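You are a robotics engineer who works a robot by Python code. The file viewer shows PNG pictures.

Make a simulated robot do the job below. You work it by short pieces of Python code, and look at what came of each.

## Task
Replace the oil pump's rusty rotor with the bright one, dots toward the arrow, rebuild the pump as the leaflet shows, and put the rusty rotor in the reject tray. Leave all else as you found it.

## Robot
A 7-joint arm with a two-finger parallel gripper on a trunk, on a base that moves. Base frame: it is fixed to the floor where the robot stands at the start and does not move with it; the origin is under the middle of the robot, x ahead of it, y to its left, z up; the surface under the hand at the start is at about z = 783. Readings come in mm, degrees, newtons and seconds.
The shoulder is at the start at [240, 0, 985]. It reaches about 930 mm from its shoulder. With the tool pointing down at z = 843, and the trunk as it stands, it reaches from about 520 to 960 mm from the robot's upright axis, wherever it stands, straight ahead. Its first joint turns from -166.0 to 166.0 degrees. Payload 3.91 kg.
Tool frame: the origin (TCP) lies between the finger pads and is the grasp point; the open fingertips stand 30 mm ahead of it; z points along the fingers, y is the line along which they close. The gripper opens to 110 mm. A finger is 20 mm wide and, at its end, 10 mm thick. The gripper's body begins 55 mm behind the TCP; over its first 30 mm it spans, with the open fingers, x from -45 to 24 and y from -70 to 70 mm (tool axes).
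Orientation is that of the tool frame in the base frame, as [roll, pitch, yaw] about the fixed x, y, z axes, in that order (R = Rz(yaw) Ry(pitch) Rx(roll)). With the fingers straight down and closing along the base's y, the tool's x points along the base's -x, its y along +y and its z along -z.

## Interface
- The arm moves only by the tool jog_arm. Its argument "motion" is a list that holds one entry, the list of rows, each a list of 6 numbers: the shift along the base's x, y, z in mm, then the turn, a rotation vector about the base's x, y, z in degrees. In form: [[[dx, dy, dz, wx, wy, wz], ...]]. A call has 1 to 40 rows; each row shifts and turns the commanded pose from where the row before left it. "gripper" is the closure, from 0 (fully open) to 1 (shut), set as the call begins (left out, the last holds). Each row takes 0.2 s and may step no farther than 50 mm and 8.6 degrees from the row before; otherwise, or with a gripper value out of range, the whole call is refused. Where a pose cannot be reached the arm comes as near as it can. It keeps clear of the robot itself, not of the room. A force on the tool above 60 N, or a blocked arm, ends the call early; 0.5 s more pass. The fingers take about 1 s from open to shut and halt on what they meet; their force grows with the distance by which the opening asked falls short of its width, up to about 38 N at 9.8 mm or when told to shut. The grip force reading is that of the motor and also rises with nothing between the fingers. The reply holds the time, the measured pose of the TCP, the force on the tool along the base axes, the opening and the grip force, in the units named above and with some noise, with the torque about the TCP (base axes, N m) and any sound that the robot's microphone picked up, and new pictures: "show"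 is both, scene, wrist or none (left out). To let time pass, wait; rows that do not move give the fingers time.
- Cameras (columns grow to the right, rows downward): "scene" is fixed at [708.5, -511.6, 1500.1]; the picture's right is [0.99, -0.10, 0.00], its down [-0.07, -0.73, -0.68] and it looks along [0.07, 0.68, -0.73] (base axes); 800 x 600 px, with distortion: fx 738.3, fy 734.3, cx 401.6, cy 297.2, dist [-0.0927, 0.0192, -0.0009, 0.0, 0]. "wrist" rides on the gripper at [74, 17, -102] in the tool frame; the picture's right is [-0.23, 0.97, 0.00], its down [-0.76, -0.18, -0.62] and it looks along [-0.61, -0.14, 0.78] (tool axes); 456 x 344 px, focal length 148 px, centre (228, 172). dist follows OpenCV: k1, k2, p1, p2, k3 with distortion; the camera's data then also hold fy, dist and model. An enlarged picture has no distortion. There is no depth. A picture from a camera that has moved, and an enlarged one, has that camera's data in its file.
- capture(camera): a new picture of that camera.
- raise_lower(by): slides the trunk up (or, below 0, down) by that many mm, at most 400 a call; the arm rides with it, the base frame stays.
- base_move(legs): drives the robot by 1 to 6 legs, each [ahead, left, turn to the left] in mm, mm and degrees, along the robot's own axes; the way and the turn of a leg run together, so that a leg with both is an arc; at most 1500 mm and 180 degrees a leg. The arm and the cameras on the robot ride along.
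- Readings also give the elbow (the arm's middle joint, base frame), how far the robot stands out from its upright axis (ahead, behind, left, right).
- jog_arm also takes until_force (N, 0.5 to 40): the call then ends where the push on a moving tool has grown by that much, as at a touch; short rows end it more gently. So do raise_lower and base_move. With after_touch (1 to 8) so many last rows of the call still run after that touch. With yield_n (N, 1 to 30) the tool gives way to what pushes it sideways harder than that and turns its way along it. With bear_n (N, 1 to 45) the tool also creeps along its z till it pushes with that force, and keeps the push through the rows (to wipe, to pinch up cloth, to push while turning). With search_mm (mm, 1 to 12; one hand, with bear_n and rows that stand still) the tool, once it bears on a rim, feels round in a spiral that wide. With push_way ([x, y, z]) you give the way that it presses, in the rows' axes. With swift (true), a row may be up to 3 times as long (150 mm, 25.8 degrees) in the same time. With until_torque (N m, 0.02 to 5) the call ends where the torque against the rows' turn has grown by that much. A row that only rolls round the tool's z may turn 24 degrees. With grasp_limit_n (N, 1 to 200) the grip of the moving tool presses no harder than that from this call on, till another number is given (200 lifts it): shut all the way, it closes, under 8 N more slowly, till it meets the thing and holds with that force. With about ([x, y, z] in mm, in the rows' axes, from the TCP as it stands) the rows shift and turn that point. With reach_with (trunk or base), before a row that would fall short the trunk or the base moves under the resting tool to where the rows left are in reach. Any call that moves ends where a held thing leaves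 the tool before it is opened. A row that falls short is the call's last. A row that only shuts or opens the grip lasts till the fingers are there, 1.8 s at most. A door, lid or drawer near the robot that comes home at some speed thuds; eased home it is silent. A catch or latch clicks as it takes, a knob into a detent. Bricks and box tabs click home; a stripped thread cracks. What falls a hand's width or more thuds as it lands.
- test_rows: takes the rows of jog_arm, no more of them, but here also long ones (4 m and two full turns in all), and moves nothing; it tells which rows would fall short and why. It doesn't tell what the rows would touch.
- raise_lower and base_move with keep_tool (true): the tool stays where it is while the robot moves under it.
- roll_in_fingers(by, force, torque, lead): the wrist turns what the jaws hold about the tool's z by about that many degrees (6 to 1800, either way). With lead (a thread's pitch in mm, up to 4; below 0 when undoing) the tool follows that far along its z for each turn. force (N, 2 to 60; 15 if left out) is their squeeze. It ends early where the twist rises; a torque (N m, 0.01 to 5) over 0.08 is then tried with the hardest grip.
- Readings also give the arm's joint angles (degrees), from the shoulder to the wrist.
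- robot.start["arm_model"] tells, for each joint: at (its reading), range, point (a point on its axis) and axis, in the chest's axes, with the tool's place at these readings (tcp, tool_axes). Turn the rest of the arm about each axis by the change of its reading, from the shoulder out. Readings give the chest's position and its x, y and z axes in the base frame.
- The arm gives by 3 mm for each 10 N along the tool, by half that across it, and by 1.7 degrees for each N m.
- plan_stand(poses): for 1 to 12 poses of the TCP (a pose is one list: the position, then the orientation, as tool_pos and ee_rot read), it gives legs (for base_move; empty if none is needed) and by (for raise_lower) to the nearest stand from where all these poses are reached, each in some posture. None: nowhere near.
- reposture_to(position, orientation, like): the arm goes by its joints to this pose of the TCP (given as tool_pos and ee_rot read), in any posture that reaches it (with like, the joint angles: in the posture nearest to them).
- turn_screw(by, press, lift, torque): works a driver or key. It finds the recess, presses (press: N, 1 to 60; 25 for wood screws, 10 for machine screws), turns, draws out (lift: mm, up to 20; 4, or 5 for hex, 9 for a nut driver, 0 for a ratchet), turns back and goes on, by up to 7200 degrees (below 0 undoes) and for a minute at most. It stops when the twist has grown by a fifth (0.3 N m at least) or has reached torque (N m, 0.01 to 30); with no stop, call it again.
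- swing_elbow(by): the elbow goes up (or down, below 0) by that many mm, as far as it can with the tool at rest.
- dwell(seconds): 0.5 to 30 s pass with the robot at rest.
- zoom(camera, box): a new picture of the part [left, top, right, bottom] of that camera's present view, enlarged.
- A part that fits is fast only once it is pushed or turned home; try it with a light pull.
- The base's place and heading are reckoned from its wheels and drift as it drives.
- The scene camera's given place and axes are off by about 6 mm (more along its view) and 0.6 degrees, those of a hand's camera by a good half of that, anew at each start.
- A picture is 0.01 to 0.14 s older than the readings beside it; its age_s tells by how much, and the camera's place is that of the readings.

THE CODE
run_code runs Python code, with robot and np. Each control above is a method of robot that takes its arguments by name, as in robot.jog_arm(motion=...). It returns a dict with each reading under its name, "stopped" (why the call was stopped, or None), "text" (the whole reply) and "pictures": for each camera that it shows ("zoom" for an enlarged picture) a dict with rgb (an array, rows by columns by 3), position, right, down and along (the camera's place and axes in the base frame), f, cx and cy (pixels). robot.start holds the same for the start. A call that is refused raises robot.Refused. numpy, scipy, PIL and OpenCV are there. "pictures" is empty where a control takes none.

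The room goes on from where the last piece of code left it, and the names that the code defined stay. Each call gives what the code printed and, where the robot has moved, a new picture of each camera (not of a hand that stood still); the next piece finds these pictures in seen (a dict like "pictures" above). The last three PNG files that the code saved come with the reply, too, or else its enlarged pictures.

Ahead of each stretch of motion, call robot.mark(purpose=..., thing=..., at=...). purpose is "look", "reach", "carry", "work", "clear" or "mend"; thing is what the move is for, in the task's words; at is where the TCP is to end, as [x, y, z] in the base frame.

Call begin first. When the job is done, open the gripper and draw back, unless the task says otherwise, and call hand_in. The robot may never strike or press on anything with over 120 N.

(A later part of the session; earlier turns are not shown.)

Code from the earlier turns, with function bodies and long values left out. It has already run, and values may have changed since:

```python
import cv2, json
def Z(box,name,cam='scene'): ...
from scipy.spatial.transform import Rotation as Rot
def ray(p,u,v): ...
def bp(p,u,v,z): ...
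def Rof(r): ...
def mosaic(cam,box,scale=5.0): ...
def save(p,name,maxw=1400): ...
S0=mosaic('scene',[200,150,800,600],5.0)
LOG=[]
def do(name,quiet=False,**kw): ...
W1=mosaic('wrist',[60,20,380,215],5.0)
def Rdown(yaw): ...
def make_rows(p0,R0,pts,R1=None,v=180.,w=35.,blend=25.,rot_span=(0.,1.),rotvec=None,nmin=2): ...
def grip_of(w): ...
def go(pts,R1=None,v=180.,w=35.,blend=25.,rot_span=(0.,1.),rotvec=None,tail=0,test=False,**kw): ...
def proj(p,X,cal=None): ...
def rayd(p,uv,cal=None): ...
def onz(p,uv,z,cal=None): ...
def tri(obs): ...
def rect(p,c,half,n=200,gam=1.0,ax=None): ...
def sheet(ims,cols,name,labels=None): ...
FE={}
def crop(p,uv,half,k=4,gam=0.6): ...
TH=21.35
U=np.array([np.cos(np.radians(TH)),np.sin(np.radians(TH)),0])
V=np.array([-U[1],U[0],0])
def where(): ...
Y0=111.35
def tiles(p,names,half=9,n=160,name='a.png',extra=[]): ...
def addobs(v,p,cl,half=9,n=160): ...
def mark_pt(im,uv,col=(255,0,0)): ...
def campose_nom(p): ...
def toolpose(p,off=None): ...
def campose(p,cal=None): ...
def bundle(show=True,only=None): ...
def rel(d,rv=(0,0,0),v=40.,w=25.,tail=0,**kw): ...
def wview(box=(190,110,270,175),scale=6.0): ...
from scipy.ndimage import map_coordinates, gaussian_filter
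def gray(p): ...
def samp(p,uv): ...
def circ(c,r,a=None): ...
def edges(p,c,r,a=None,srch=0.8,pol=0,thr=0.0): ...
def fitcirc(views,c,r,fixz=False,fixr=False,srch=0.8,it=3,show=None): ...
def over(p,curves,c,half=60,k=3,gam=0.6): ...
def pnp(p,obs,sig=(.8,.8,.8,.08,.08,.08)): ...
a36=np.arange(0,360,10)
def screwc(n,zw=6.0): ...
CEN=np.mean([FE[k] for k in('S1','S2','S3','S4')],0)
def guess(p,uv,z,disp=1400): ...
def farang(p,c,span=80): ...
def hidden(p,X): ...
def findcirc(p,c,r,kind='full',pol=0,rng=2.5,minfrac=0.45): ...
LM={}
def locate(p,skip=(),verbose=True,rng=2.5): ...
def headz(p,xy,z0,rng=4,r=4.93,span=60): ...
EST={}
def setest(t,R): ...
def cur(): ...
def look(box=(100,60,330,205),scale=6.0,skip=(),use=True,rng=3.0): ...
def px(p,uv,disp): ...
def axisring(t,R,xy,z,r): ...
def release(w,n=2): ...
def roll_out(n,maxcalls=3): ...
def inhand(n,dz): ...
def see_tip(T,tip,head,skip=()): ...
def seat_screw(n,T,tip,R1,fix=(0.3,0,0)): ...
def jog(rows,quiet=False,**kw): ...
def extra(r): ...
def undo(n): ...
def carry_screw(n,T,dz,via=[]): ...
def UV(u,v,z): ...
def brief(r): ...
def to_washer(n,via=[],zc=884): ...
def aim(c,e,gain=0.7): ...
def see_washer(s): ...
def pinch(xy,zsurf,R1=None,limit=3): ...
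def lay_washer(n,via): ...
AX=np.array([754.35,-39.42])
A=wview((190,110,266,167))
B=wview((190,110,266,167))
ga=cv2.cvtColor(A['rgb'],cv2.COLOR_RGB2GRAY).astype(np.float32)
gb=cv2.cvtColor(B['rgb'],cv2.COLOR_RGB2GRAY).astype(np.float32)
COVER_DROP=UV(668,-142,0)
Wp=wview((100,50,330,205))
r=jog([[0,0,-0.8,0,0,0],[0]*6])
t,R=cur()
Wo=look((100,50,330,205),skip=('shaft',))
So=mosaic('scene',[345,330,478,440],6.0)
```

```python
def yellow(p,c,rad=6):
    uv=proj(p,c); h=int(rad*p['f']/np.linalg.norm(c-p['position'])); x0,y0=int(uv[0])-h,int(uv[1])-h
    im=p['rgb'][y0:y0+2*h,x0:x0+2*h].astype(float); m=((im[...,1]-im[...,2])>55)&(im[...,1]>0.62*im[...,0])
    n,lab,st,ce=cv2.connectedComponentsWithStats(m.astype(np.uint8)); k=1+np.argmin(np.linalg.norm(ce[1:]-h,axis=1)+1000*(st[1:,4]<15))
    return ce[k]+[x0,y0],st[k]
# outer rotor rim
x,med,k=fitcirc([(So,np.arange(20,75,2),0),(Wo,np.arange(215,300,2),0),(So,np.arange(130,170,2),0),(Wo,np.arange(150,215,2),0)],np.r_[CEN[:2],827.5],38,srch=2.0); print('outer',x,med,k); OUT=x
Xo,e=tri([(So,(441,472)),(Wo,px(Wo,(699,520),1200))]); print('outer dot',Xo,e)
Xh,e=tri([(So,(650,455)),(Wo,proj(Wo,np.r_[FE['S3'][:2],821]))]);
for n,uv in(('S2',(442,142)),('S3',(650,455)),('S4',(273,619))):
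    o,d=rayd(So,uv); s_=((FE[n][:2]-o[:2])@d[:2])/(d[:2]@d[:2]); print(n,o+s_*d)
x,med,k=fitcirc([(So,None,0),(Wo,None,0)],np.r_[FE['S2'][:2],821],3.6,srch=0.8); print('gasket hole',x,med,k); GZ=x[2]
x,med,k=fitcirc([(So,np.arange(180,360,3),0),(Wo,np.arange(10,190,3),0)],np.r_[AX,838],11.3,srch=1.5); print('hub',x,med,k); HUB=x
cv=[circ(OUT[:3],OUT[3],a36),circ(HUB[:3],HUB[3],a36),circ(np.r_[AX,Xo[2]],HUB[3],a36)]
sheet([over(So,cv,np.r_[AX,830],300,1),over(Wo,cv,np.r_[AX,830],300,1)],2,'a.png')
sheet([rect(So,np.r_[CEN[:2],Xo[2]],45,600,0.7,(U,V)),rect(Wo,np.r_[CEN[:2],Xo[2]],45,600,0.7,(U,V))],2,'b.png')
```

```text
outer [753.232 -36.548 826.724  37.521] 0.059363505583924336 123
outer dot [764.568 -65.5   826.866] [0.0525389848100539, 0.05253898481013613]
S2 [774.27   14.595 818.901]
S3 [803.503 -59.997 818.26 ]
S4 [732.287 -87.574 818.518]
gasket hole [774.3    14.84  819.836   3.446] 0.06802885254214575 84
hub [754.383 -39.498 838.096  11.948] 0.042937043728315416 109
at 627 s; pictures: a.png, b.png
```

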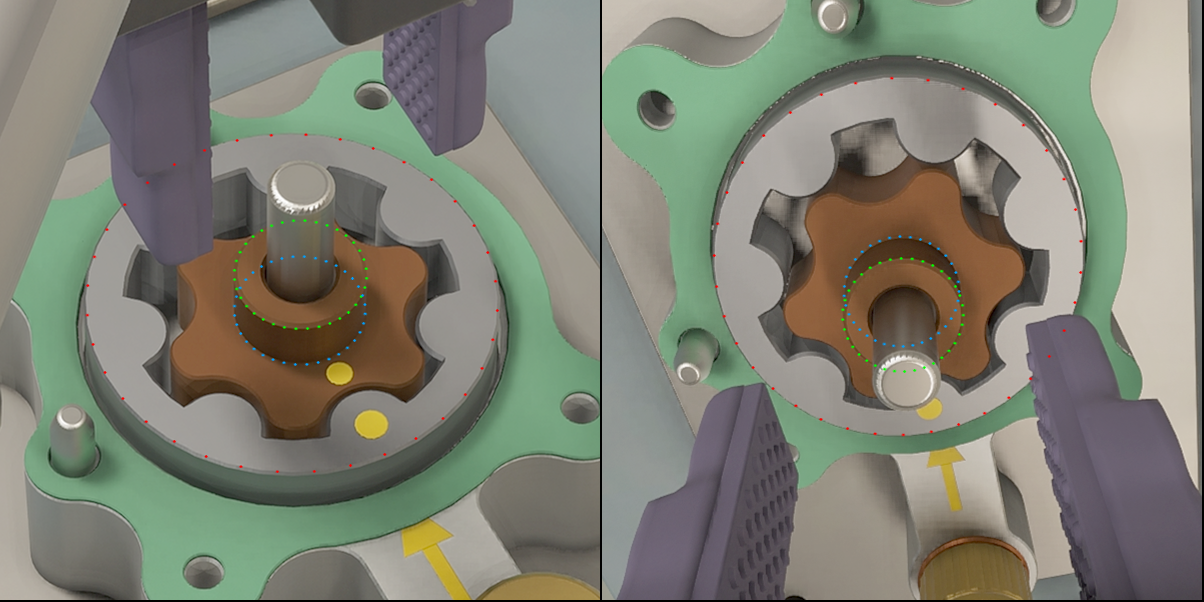

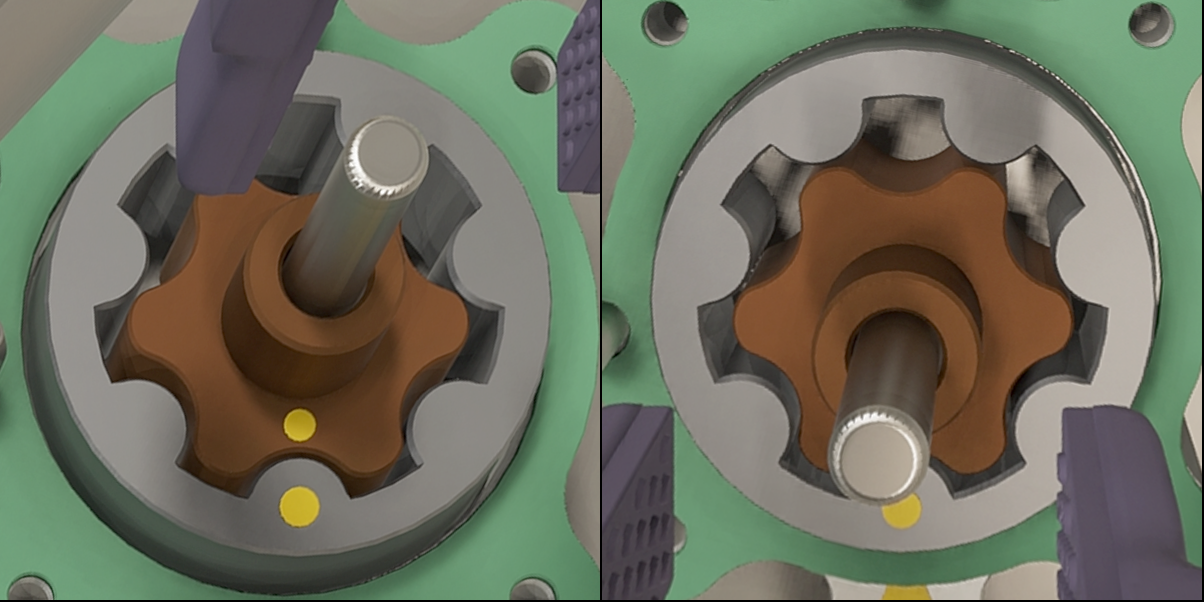

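```python
LM['G2']=(np.r_[774.3,14.84,819.84],3.45,'full',0)
for n in('S1','S3','S4'):
    f=findcirc(Wo if n=='S1' else So,np.r_[FE[n][:2],819.84],3.45,'full',0,1.0); print(n,f); LM['G'+n[1]]=(f[0],3.45,'full',0)
t,R=cur(); setest(t+[0.15,0,-0.7],R)
r=go([[AX[0],AX[1],885],[AX[0],AX[1],859.8]],Rot.from_rotvec([0,0,0]).as_matrix()@Rdown(Y0),v=50,blend=5,rot_span=(0,0.5))
Wp=look((100,50,330,205),skip=('shaft',))
r=jog(np.zeros((2,6)),gripper=1.0,grasp_limit_n=25)
robot.mark(purpose='carry',thing='rusty rotor (out of the pump, set aside)',at=[868.0,17.0,832.0])
r=rel([0,0,24],v=16,until_force=6,tail=2)
Sx=mosaic('scene',[345,330,478,440],6.0); Wp=look((100,50,330,205),skip=('shaft',))
sheet([over(Sx,cv[:1],np.r_[AX,835],300,1),over(Wp,cv[:1],np.r_[AX,835],300,1)],2,'a.png')
```

```text
S1 (array([703.369, -12.488, 819.84 ]), 0.09006926008321914, 0.8611111111111112, 0.8886106610298157)
S3 (array([803.099, -61.234, 819.84 ]), 0.1277126475320185, 0.8055555555555556, 0.7359384894371033)
S4 (array([731.958, -88.439, 819.84 ]), 0.10700924900129949, 0.8333333333333334, 0.8297587037086487)
t 628.5 pos [754.6, -39.7, 861.3] rot [-179.9, 0.1, 111.4] F [0.5, 0.4, 0.3] T [0.0, 0.01, -0.03] w 41.7 gf 0.2 j7 -44 elb [586, -361, 1044] 
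located TCP [754.61 -39.47 860.78] [-179.96   -0.13  111.38] off [-0.13 -0.3  -0.76  0.   -0.05 -0.03] reading-true [-0.  -0.2  0.5] {'P1': 0.8, 'G2': 0.1, 'G1': 0.6}
   dead-reckoned minus located [-0.26  0.05 -0.98] [-0.1  -0.08 -0.03]
t 630.1 pos [754.6, -39.7, 861.1] rot [-179.9, 0.0, 111.4] F [0.7, 0.7, -0.1] T [-0.03, 0.02, 0.0] w 23.7 gf 21.8 j7 -44 elb [586, -361, 1044] mean force: [0.08, 0.15, 0.0]
t 632.7 pos [754.0, -40.2, 884.6] rot [-180.0, 0.0, 111.4] F [0.8, -0.1, -0.4] T [0.01, 0.01, -0.03] w 10.6 gf 24.7 j7 -45 elb [582, -357, 1056] mean force: [-0.12, -0.01, -0.69]
located TCP [754.41 -40.26 883.67] [179.99  -0.28 111.34] off [ 0.51 -0.29 -0.97  0.   -0.02 -0.1 ] reading-true [-0.4  0.1  0.9] {'P1': 0.6, 'P3': 0.8, 'G2': 0.8, 'G1': 0.1, 'G3': 7.5}
   dead-reckoned minus located [0.21 0.8  1.11] [-0.16 -0.01  0.04]
at 633 s; pictures: scene, wrist, a.png
```

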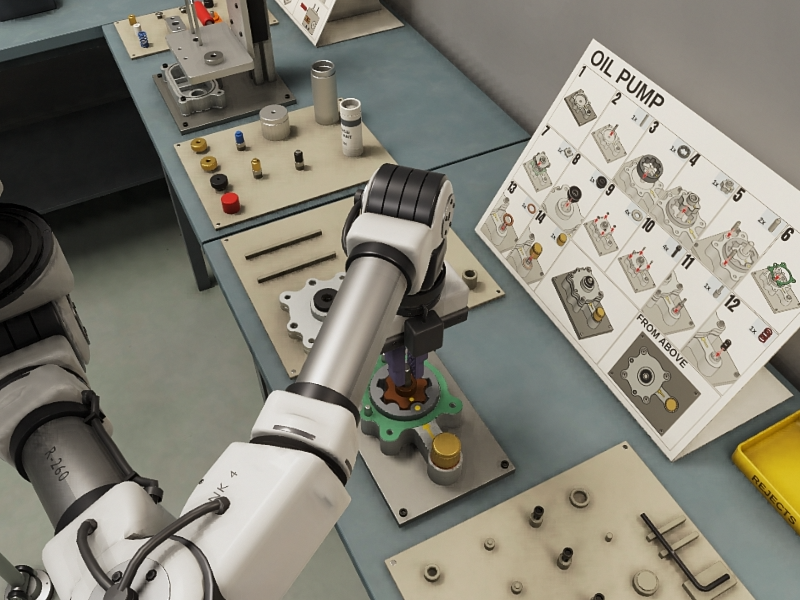

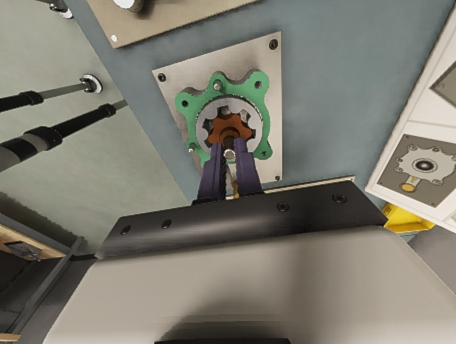

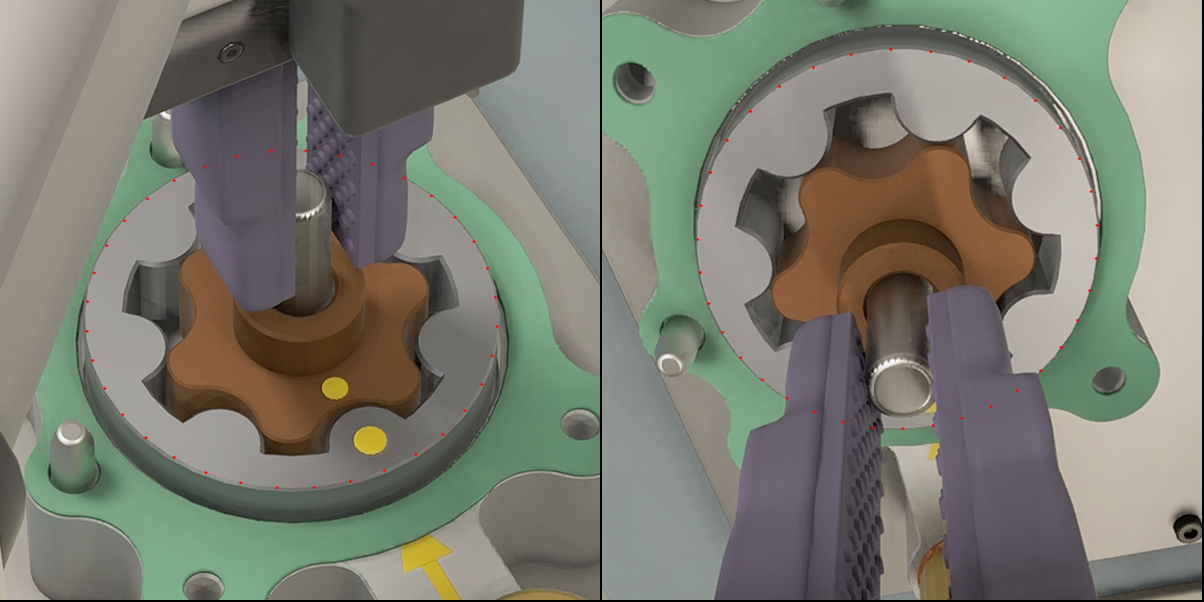

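```python
for k in('G3','G4'): LM.pop(k)
locate(Wp,skip=('shaft',))
cvs=[circ(np.r_[AX,864.67],4.9,a36),circ(HUB[:3],HUB[3],a36),circ(np.r_[AX,826.8],HUB[3],a36)]
sheet([over(So,cvs,np.r_[AX,848],150,2),over(Sx,cvs,np.r_[AX,848],150,2),over(Wo,cvs,np.r_[AX,848],150,2),over(Wp,cvs,np.r_[AX,848],150,2)],2,'a.png')
print(LOG[-1][2])
```

```text
located TCP [754.5  -40.19 883.52] [-179.98   -0.29  111.39] off [ 0.59 -0.22 -1.11 -0.    0.   -0.06] reading-true [-0.5 -0.   1.1] {'P1': 0.3, 'P3': 0.7, 'G2': 0.4, 'G1': 0.2}
time_s: 632.7
tool_pos: [754.0, -40.2, 884.6]
ee_rot: [-180.0, 0.0, 111.4]
contact_force: [0.8, -0.1, -0.4]
mean force: [-0.12, -0.01, -0.69]
torque: [0.01, 0.01, -0.03]
gripper_width: 10.6
grip_force: 24.7
joint angles: [63.9, 100.7, -76.1, 128.7, -72.9, 93.9, -44.6]
elbow: [581.9, -357.1, 1055.9]
joints allow a turn about the tool's z of: [220.0, -130.0]
trunk travel left (down, up): [-495.0, 187.0]
robot x, y, heading: [154.4, -56.7, 0.1]
stands out: [659.0, 340.0, 340.0, 365.0]
chest position: [296.3, -54.8, 979.3]
chest axes: [[1.0, 0.0014, 0.0], [-0.0014, 1.0, 0.0], [0.0, 0.0, 1.0]]
at 633 s; pictures: a.png
```

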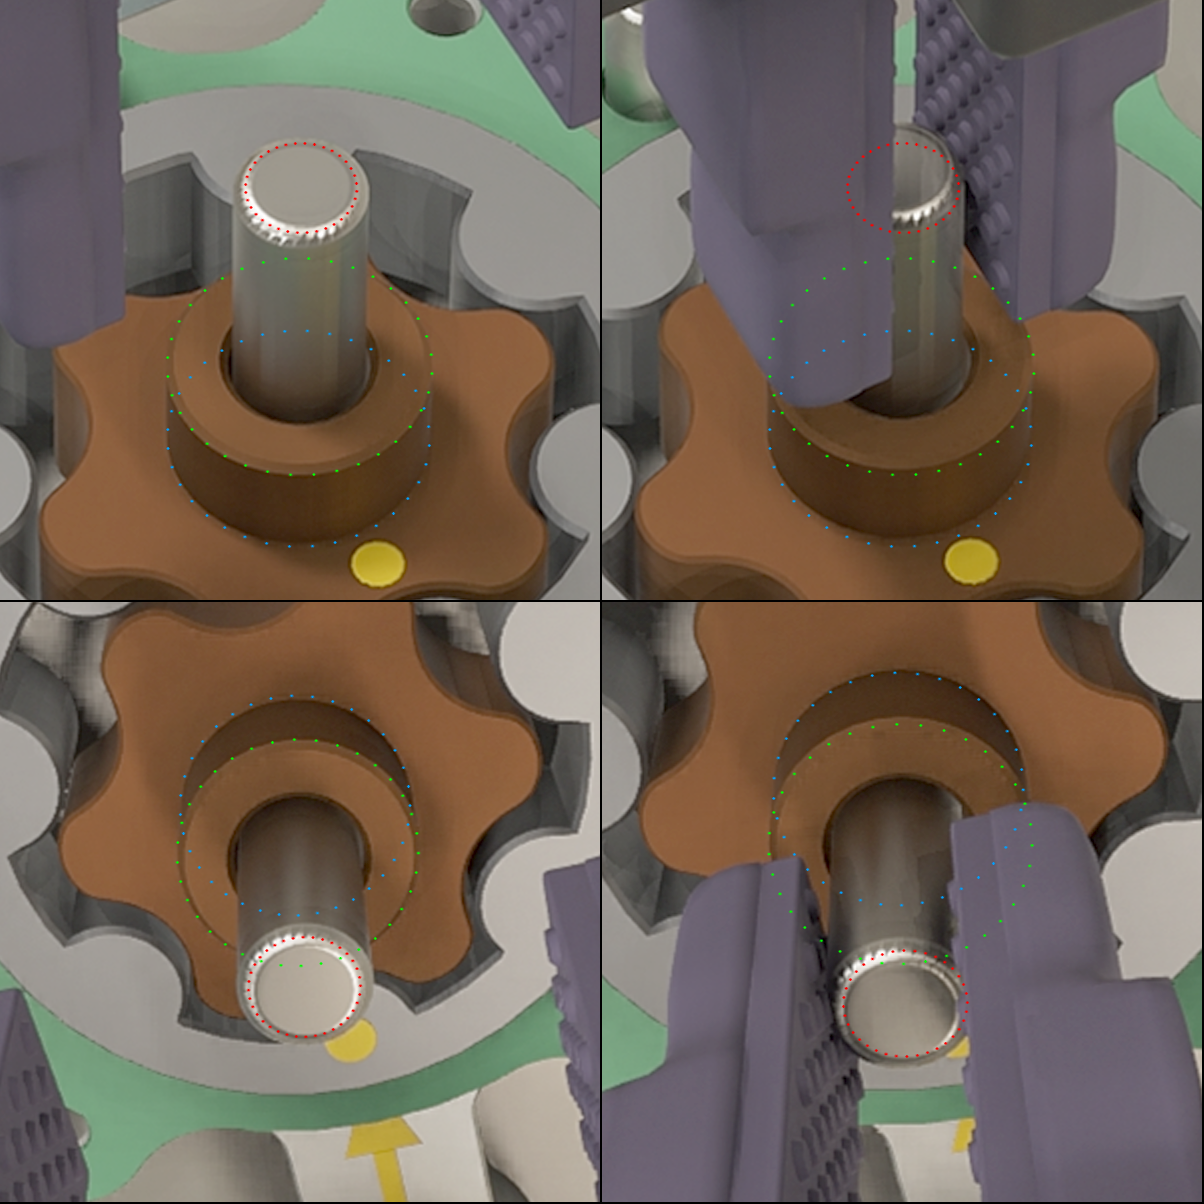

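```python
setest(*toolpose(Wp))
robot.mark(purpose='mend',thing='pump shaft (back down), rusty rotor (grip anew)',at=[754.35,-39.4,858.6])
r=rel([0,0.6,-4],v=6,until_force=4)
release(34,1)
t,R=cur()
r=go([[AX[0],AX[1],t[2]-5],[AX[0],AX[1],858.7]],v=35,blend=3,until_force=5)
r=jog(np.zeros((3,6)),gripper=1.0,grasp_limit_n=200)
Wg=look((100,50,330,205),skip=('shaft',))
r=rel([0,0,4],v=6,tail=3)
Sx=mosaic('scene',[345,330,478,440],6.0); Wp=look((100,50,330,205),skip=('shaft',))
sheet([over(Wg,cvs,np.r_[AX,842],150,2),over(Wp,cvs,np.r_[AX,842],150,2),over(Sx,cvs,np.r_[AX,842],150,2)],2,'a.png')
```

```text
t 634.4 pos [755.1, -40.0, 883.3] rot [-180.0, 0.0, 111.4] F [-0.1, 0.0, -0.6] T [-0.02, 0.02, -0.02] w 10.6 gf 24.3 j7 -45 elb [581, -358, 1054] stopped in row 5: the force on the tool changed by as much as was asked; the commanded pose now lies on the row's line, as far along as the tool got
t 636.6 pos [753.3, -39.0, 860.0] rot [-180.0, 0.0, 111.5] F [-0.5, 0.4, 0.5] T [-0.02, -0.01, -0.01] w 34.2 gf 0.1 j7 -44 elb [583, -362, 1045] 
t 637.8 pos [753.4, -38.9, 860.0] rot [-180.0, 0.0, 111.5] F [0.0, -0.3, 1.0] T [0.02, 0.01, -0.01] w 23.9 gf 37.6 j7 -44 elb [583, -362, 1045] mean force: [0.25, 0.14, 0.2]
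located TCP [753.98 -39.23 859.13] [-179.94   -0.11  111.4 ] off [-0.87  0.18 -1.14  0.   -0.03 -0.02] reading-true [-0.6  0.3  0.9] {'P1': 0.6, 'G2': 0.2, 'G1': 0.4}
   dead-reckoned minus located [ 0.37 -0.19 -0.43] [-0.08 -0.1  -0.  ]
t 639.5 pos [754.5, -38.4, 863.6] rot [-180.0, 0.0, 111.5] F [0.2, -0.7, -2.0] T [-0.02, 0.0, 0.01] w 23.9 gf 37.8 j7 -44 elb [583, -358, 1047] mean force: [-0.05, 0.21, -2.21]
located TCP [754.05 -39.46 862.61] [179.96  -0.22 111.43] off [ 0.8  -0.91 -0.68 -0.   -0.05 -0.02] reading-true [0.4 1.1 1. ] {'P1': 0.7, 'G2': 0.1, 'G1': 0.5}
   dead-reckoned minus located [-0.07  0.23  0.52] [-0.13  0.06 -0.03]
at 640 s; pictures: scene, wrist, a.png
```

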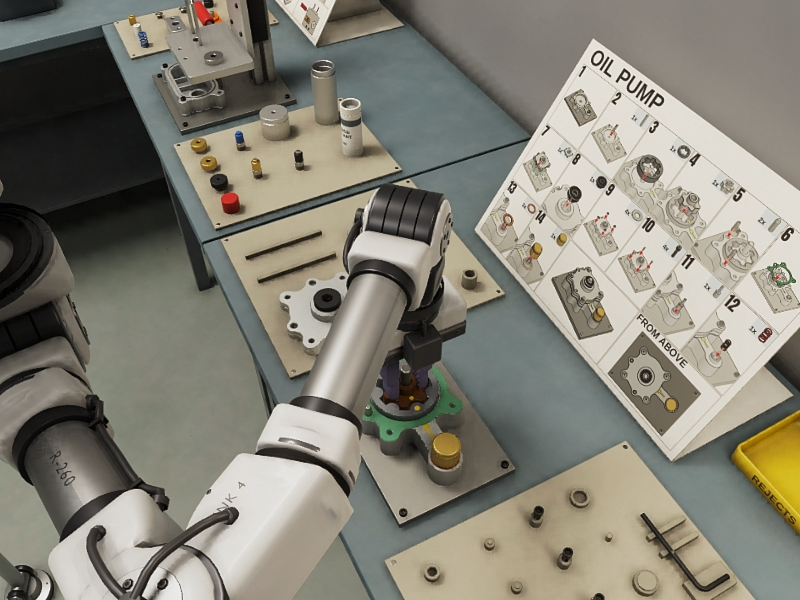

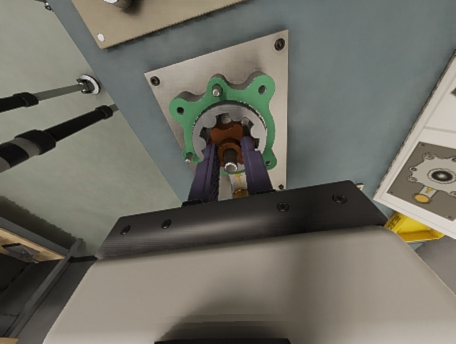

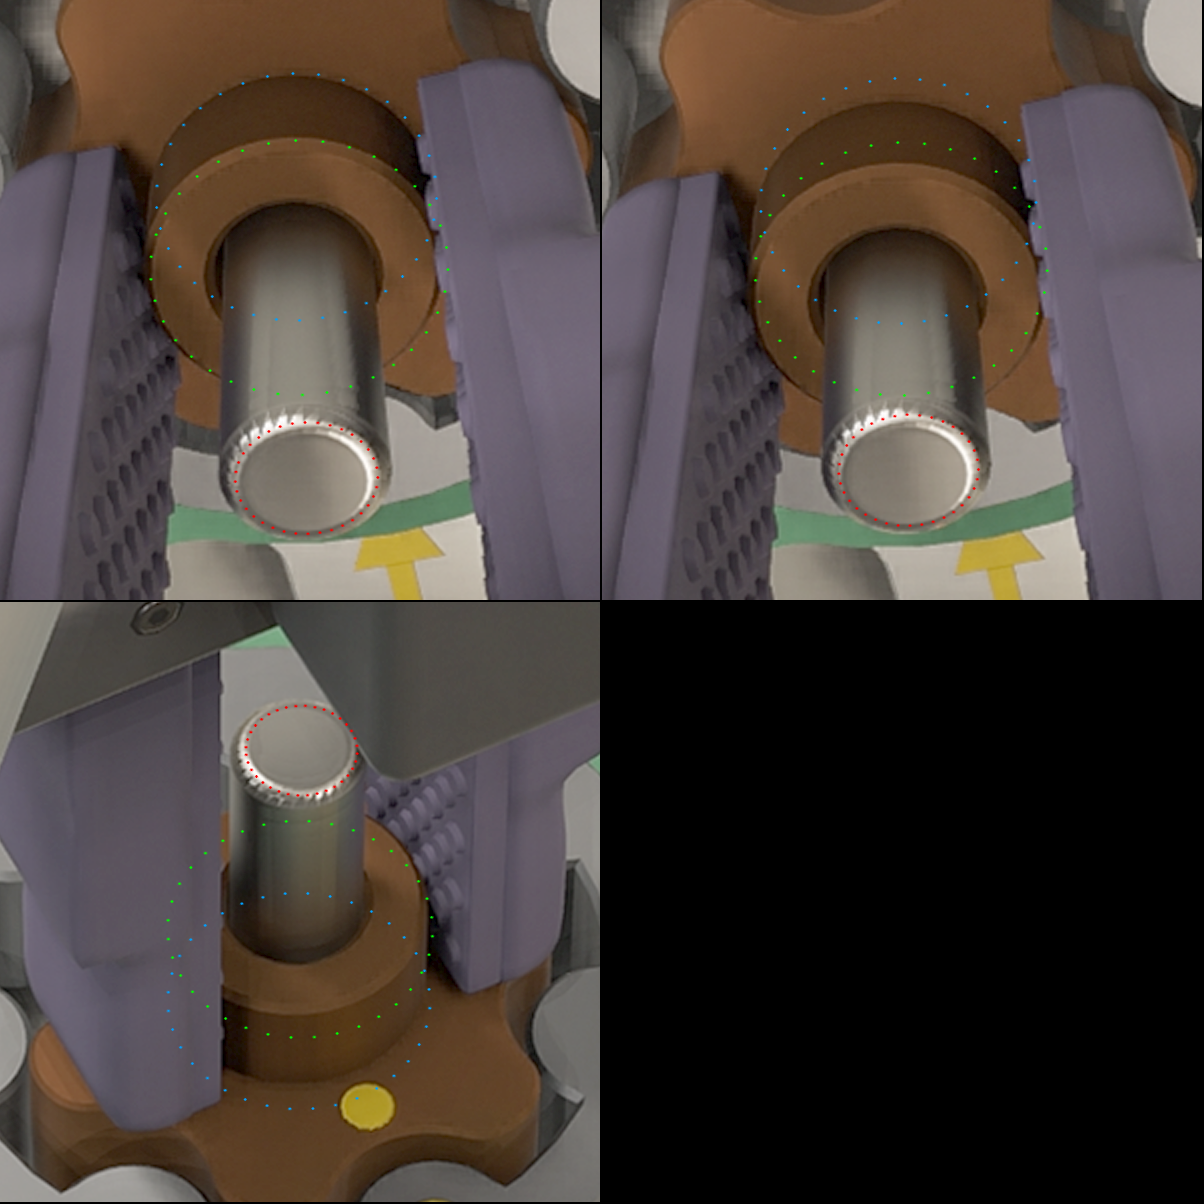

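```python
def hub_in_hand(p):
    t,R=toolpose(p); out=[]
    for z,a in((20.7,None),):
        c=t+R@np.array([0,0,z]); f=findcirc(p,c,11.95,farang(p,c,55)+180,0,2.5,0.3)
        out.append(None if f is None else (R.T@(f[0]-t)).round(2))
    return out
print(hub_in_hand(Wg),hub_in_hand(Wp))
robot.mark(purpose='carry',thing='rusty rotor (out of the pump, set aside)',at=[868.0,17.0,830.0])
t,R=cur()
r=rel([0.2,0,17],v=12,until_force=8,tail=2)
Wp2=look((100,50,330,205),skip=('shaft',)); print(hub_in_hand(Wp2))
Sx=mosaic('scene',[345,330,478,440],6.0); t,R=cur()
sheet([over(Wp2,[axisring(t,R,(0,0),20.7,11.95)],t-[0,0,22],200,1),over(Sx,cvs,np.r_[AX,842],200,1)],2,'a.png')
```

```text
Traceback (most recent call last):
  File "code63", line 8, in <module>
    print(hub_in_hand(Wg),hub_in_hand(Wp))
          ~~~~~~~~~~~^^^^
  File "code63", line 5, in hub_in_hand
    c=t+R@np.array([0,0,z]); f=findcirc(p,c,11.95,farang(p,c,55)+180,0,2.5,0.3)
                               ~~~~~~~~^^^^^^^^^^^^^^^^^^^^^^^^^^^^^^^^^^^^^^^^
  File "code23", line 18, in findcirc
    c=np.asarray(c,float); a=farang(p,c) if kind=='far' else (np.arange(0,360,5.) if kind=='full' else np.asarray(kind,float))
                                            ^^^^^^^^^^^
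ValueError: The truth value of an array with more than one element is ambiguous. Use a.any() or a.all()
at 640 s; pictures: none, as the robot has not moved
```

```python
def hub_in_hand(p):
    t,R=toolpose(p); c=t+R@np.array([0,0,20.7]); f=findcirc(p,c,11.95,list(farang(p,c,55)+180),0,2.5,0.3)
    return None if f is None else (R.T@(f[0]-t)).round(2)
print(hub_in_hand(Wg),hub_in_hand(Wp))
robot.mark(purpose='carry',thing='rusty rotor (out of the pump, set aside)',at=[868.0,17.0,830.0])
r=rel([0.2,0,17],v=12,until_force=8,tail=2)
Wp2=look((100,50,330,205),skip=('shaft',)); print(hub_in_hand(Wp2))
Sx=mosaic('scene',[345,330,478,440],6.0); t,R=cur()
sheet([over(Wp2,[axisring(t,R,(0,0),20.7,11.95)],t-[0,0,22],200,1),over(Sx,cvs,np.r_[AX,842],200,1)],2,'a.png')
```

```text
[ 0.09 -0.06 20.7 ] [ 0.09 -0.08 20.7 ]
t 642.1 pos [754.0, -39.4, 881.3] rot [-180.0, 0.0, 111.4] F [0.3, 0.4, -1.5] T [-0.02, 0.03, -0.04] w 23.9 gf 38.1 j7 -44 elb [582, -356, 1051] mean force: [-0.22, -0.09, -1.6]
located TCP [754.52 -39.26 880.11] [179.96  -0.22 111.43] off [-0.45 -0.5   0.7   0.01  0.   -0.04] reading-true [-0.5 -0.1  1.2] {'P1': 0.1, 'G2': 0.3, 'G1': 0.3}
   dead-reckoned minus located [-0.26 -0.2  -0.5 ] [-0.   -0.   -0.01]
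[ 0.09 -0.08 20.7 ]
at 642 s; pictures: scene, wrist, a.png
```

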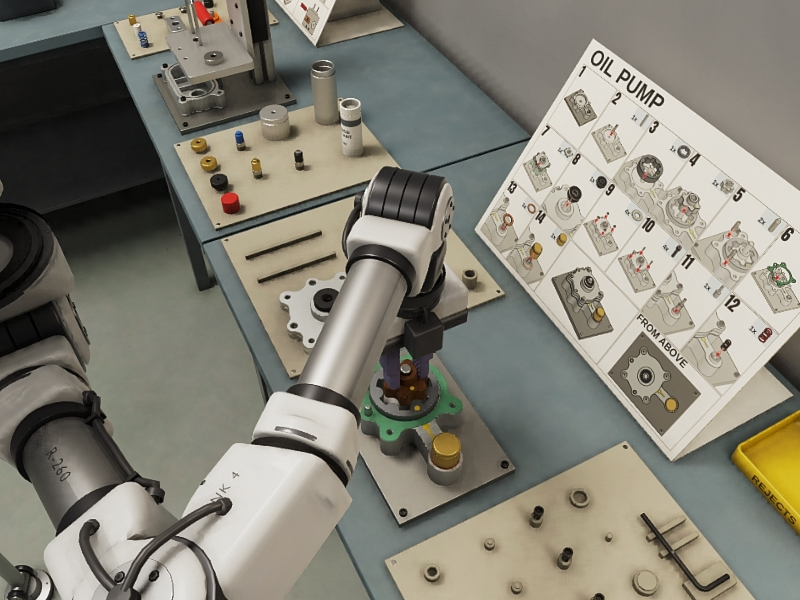

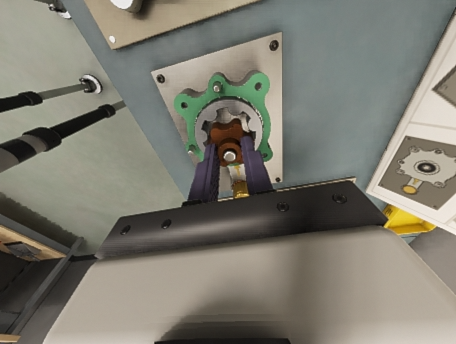

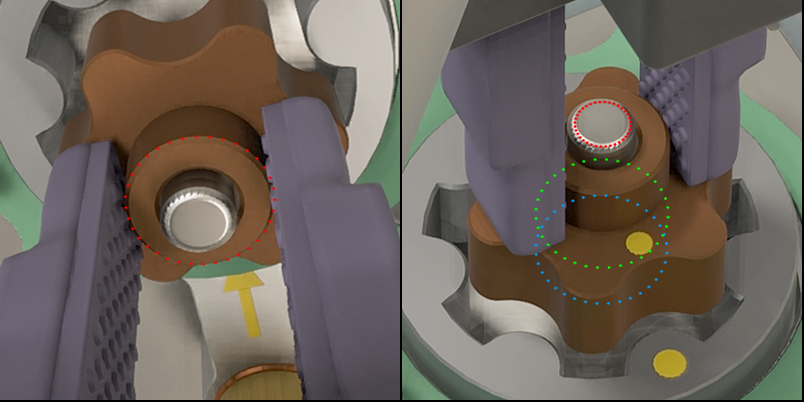

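```python
RUST=UV(818,-300,0)
r=rel([0,0,36],v=25,until_force=8)
if not r['stopped']:
    t,R=cur(); g=RUST
    r=go([[t[0],t[1],930],[g[0],g[1],925],[g[0],g[1],837]],v=100,blend=[6,30])
    if not r['stopped']:
        r=go([g[0],g[1],825],v=8,until_force=4); print(EST['t'])
        RUST_POSE=cur()
Wp=wview((100,50,330,205)); save(Wp,'a.png',700)
# bright rotor on the mat, from the first scene picture
hb=fitcirc([(S0,None,0),(W1,None,0)],FE['hub'],6.3,srch=0.8); print(hb,FE['hub'])
sheet([rect(S0,np.r_[FE['hub'][:2],801.2],32,500,0.7),rect(W1,np.r_[FE['hub'][:2],801.2],32,500,0.7)],2,'b.png')
```

```text
t 644.3 pos [754.9, -38.8, 916.9] rot [-180.0, 0.0, 111.5] F [0.2, -0.3, -1.9] T [0.01, 0.0, 0.02] w 23.9 gf 37.6 j7 -45 elb [581, -351, 1070] 
t 647.4 pos [871.8, 17.9, 837.8] rot [-180.0, 0.0, 111.5] F [1.2, -0.1, -2.8] T [-0.01, 0.0, 0.02] w 23.9 gf 38.3 j7 -50 elb [672, -284, 1036] 
t 649.9 pos [871.9, 19.2, 827.9] rot [-180.0, 0.0, 111.5] F [0.4, 0.2, -2.1] T [0.0, -0.01, -0.02] w 23.9 gf 38.1 j7 -49 elb [670, -284, 1033] stopped in row 10: the force on the tool changed by as much as was asked; the commanded pose now lies on the row's line, as far along as the tool got
[871.083  18.392 826.222]
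(array([729.8  , 252.378, 812.634,   6.353]), 0.08016771202601003, 109) [729.888 252.554 812.98 ]
at 650 s; pictures: scene, wrist, a.png, b.png
```

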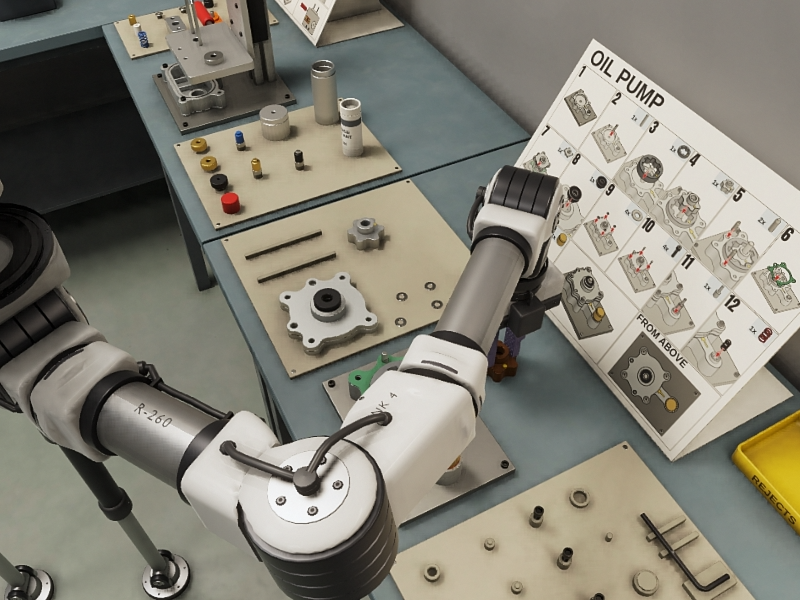

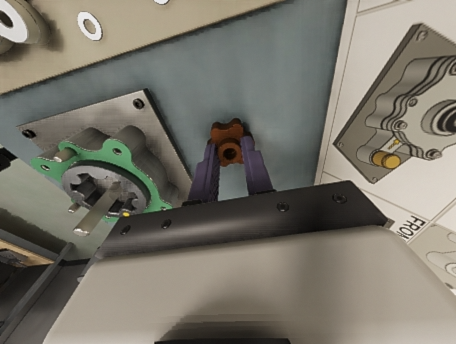

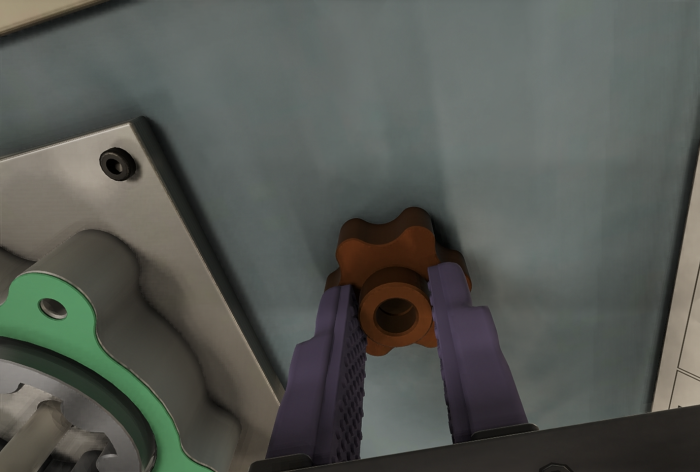

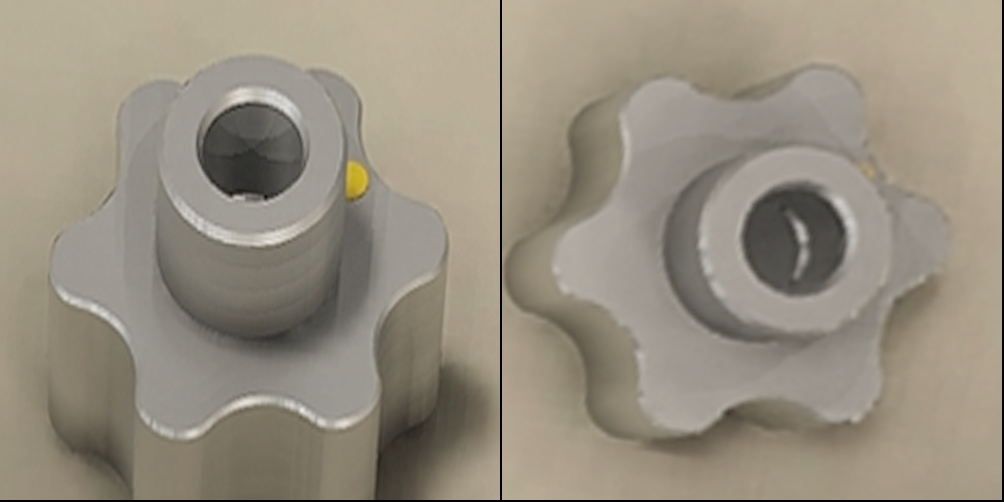

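```python
robot.mark(purpose='clear',thing='rusty rotor on the bench',at=[871.0,18.4,860.0])
r=jog([[0,0,-0.6,0,0,0],[0]*6],gripper=grip_of(37)); t,R=cur()
B=np.array([729.8,252.4,813.0]); YB=Y0+103.2
robot.mark(purpose='reach',thing='bright rotor',at=[729.8,252.4,833.7])
go([[t[0],t[1],885],[B[0],B[1],885],[B[0],B[1],856]],Rdown(YB),v=150,w=55,blend=[25,20],rot_span=(0.1,0.9),tail=1)
Wb=wview((130,70,330,205)); t,R=toolpose(Wb); print(t,EST['t'])
f=findcirc(Wb,B-[0,0,0.6],11.95,'far',0,3.0); print(f)
sheet([rect(Wb,np.r_[B[:2],801.2],32,500,0.7),rect(S0,np.r_[B[:2],801.2],32,500,0.7)],2,'a.png')
```

```text
t 650.8 pos [871.1, 17.8, 828.1] rot [-180.0, 0.0, 111.5] F [0.4, 0.8, -0.1] T [0.03, 0.0, 0.0] w 37.5 gf 0.0 j7 -49 elb [670, -282, 1032] 
t 655.3 pos [728.9, 252.4, 857.8] rot [-179.9, -0.2, -145.5] F [0.6, 0.3, 0.5] T [0.01, -0.01, 0.01] w 37.5 gf 0.1 j7 -116 elb [752, -104, 1029] 
[729.519 252.143 858.342] [729.8 252.4 856. ]
(array([731.113, 251.799, 812.4  ]), 0.07760756857346784, 0.9512195121951219, 0.6151671409606934)
at 655 s; pictures: scene, wrist, a.png
```

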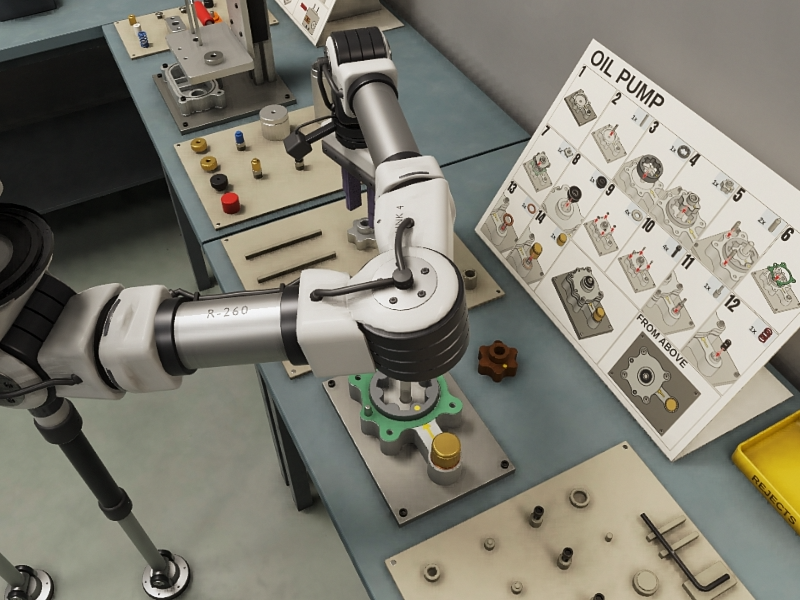

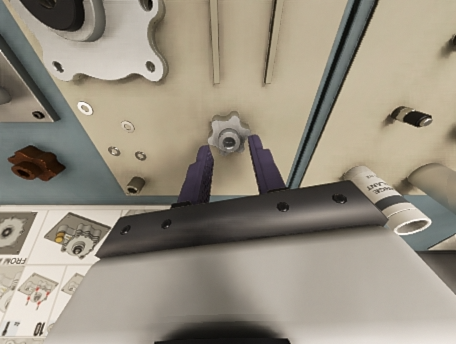

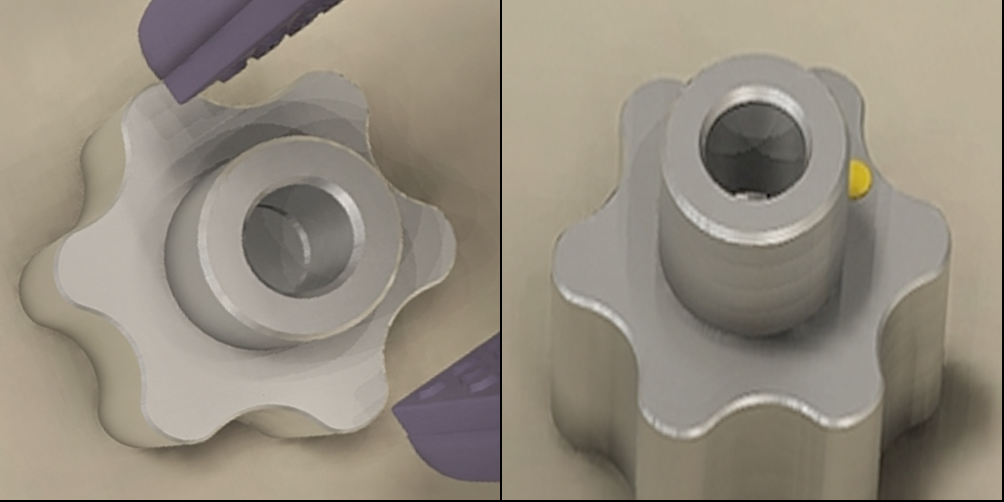

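```python
setest([729.1,253.2,856.6],cur()[1])
r=go([[B[0],B[1],848],[B[0],B[1],833.8]],v=35,blend=4)
r=jog(np.zeros((3,6)),gripper=1.0)
robot.mark(purpose='carry',thing='bright rotor (onto the shaft)',at=[754.35,-39.4,859.3])
Wb0=wview((170,95,290,185)); print(hub_in_hand(Wb0))
t,R=cur()
r=go([[t[0],t[1],860],[t[0],t[1]-30,935],[AX[0],AX[1],938],[AX[0],AX[1],923]],Rdown(Y0),v=120,w=50,blend=[10,35,10],rot_span=(0.12,0.9),tail=2)
Wp=look((100,50,330,205),skip=('shaft',)); print(hub_in_hand(Wp)); t,R=cur()
Sx=mosaic('scene',[345,310,478,440],6.0)
save(Wp,'a.png',1000); save(Sx,'b.png')
```

```text
t 656.6 pos [729.4, 251.9, 836.0] rot [-179.9, -0.2, -145.5] F [0.3, -0.2, 0.4] T [0.0, 0.0, 0.0] w 37.5 gf 0.2 j7 -116 elb [750, -112, 1020] 
t 657.8 pos [729.2, 252.0, 836.0] rot [-179.9, -0.2, -145.5] F [-0.2, -0.3, -0.1] T [0.02, 0.01, 0.02] w 23.2 gf 38.1 j7 -116 elb [750, -112, 1020] mean force: [-0.33, -0.06, -0.03]
[ 0.06 -0.07 20.7 ]
t 662.4 pos [754.4, -40.2, 926.9] rot [-179.9, -0.3, 111.2] F [-0.2, 0.1, -2.1] T [0.02, 0.0, -0.01] w 23.2 gf 38.1 j7 -46 elb [576, -352, 1082] mean force: [-0.11, -0.3, -2.05]
located TCP [754.61 -40.7  924.2 ] [-179.86   -0.48  111.24] off [-1.34 -0.46  0.39 -0.01  0.02 -0.  ] reading-true [-0.2  0.5  2.7] {'P1': 0.3, 'G2': 0.2, 'G1': 0.4}
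   dead-reckoned minus located [-0.26  1.28 -1.2 ] [-0.4  -0.31  0.11]
[ 0.05 -0.07 20.7 ]
at 662 s; pictures: scene, wrist, a.png, b.png
```

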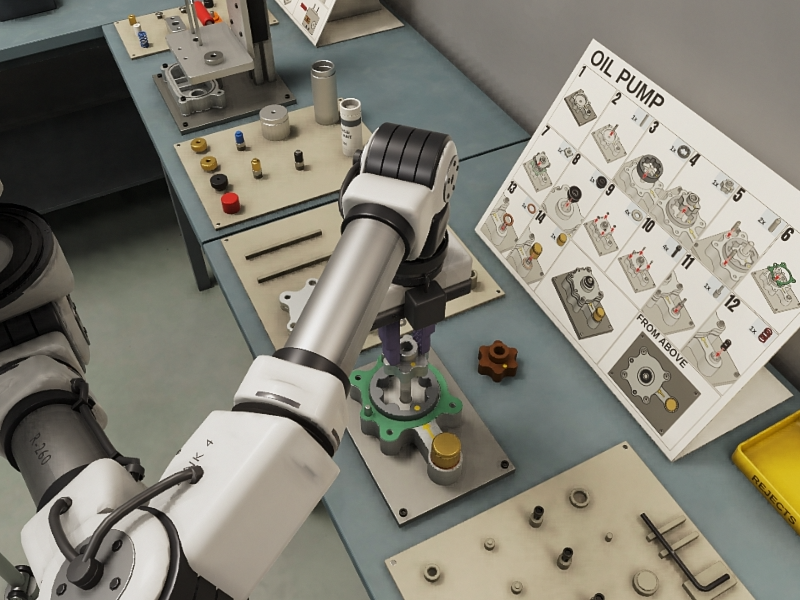

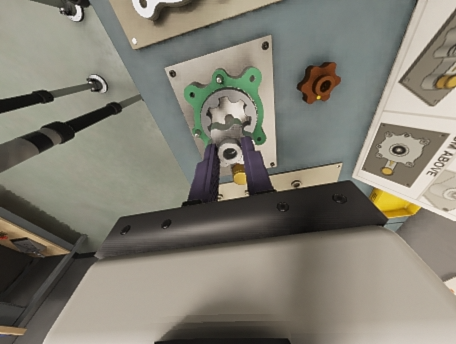

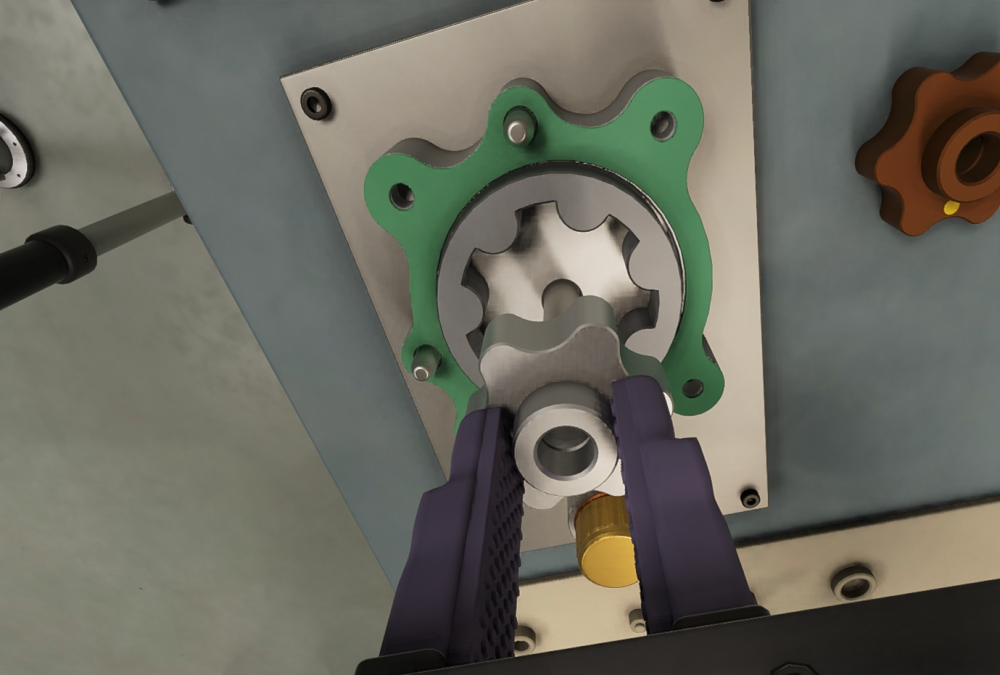

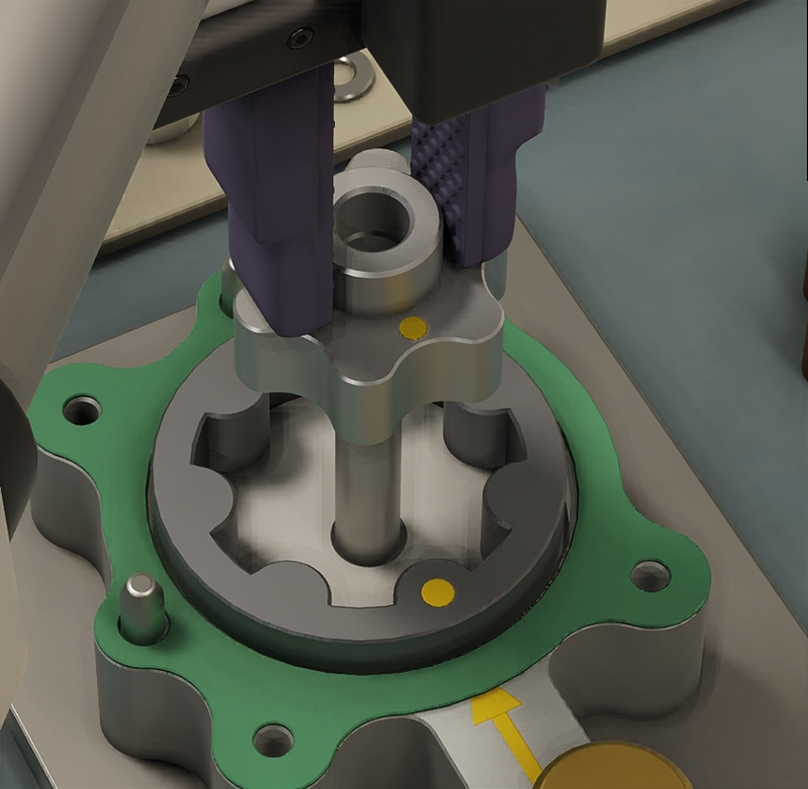

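```python
def rotor_state(Sx,Wp):
    t,R=toolpose(Wp); c=t+R@np.array([0,0,20.7])
    x,med,k=fitcirc([(Sx,list(np.arange(215,335,3)),0),(Wp,list(np.arange(50,160,3)),0)],c,11.95,fixr=True,srch=1.5); 
    zf=x[2]-11.3
    d=onz(Sx,yellow(Sx,np.r_[x[:2],zf]-15.3*V)[0],zf); do_=onz(Sx,yellow(Sx,Xo)[0],826.85)
    a=np.degrees(np.arctan2(*(d-x[:3])[1::-1])); ao=np.degrees(np.arctan2(*(do_-OUT[:3])[1::-1]))
    print('hub',x.round(2),med,'hub-axis',(x[:2]-AX).round(2),'hub-TCP',(x[:3]-t).round(2),'dot angle',round(a,1),'r',np.linalg.norm((d-x[:3])[:2]).round(2),'outer dot angle',round(ao,1),'arrow',TH-90)
    return x,a
x,a=rotor_state(Sx,Wp)
sheet([over(Sx,[circ(x[:3],11.95,a36),circ(np.r_[AX,808.8],6,a36)],np.r_[AX,868],260,1),over(Wp,[circ(x[:3],11.95,a36),circ(np.r_[AX,808.8],6,a36)],np.r_[AX,868],260,1)],2,'a.png')
```

```text
hub [754.35 -40.64 903.35  11.95] 0.04368379310779247 hub-axis [-0.   -1.22] hub-TCP [ -0.26   0.06 -20.85] dot angle -69.6 r 15.47 outer dot angle -69.7 arrow -68.65
at 662 s; pictures: a.png
```

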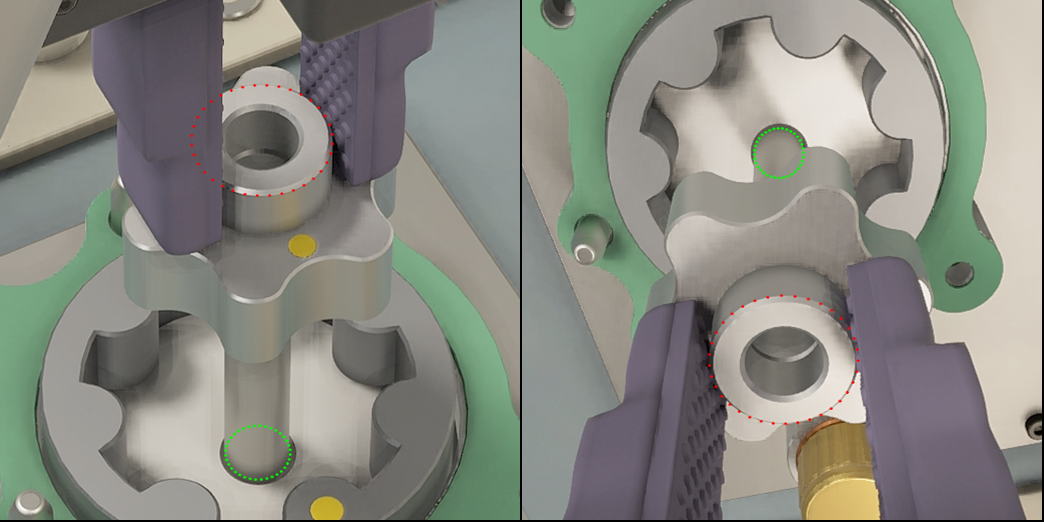

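```python
r=rel([[0.1,0.85,-4],[0.1,0.85,-69]],rv=(0,0,0.4),v=16,until_force=5)
Wp=look((100,50,330,205),skip=('shaft',)); Sx=mosaic('scene',[345,310,478,440],6.0)
x,a=rotor_state(Sx,Wp)
sheet([over(Sx,[circ(HUB[:3],11.95,a36)],np.r_[AX,835],260,1),over(Wp,[circ(HUB[:3],11.95,a36)],np.r_[AX,835],260,1)],2,'a.png')
```

```text
t 668.0 pos [755.2, -39.2, 860.0] rot [-179.8, -0.2, 111.8] F [0.1, 0.2, -1.3] T [-0.04, 0.01, 0.01] w 23.2 gf 38.2 j7 -45 elb [583, -359, 1053] stopped in row 26: the force on the tool changed by as much as was asked; the commanded pose now lies on the row's line, as far along as the tool got
located TCP [754.15 -39.41 859.77] [-179.93   -0.49  111.76] off [-0.36 -0.11 -0.21 -0.01 -0.03 -0.  ] reading-true [1.1 0.2 0.2] {'P1': 0.6, 'G2': 0.1, 'G1': 0.6}
   dead-reckoned minus located [ 0.56 -0.44 -1.44] [-0.32  0.01  0.05]
hub [753.96 -39.52 838.5   11.95] 0.02740468886397096 hub-axis [-0.39 -0.1 ] hub-TCP [ -0.19  -0.1  -21.28] dot angle -69.2 r 15.5 outer dot angle -69.6 arrow -68.65
at 668 s; pictures: scene, wrist, a.png
```

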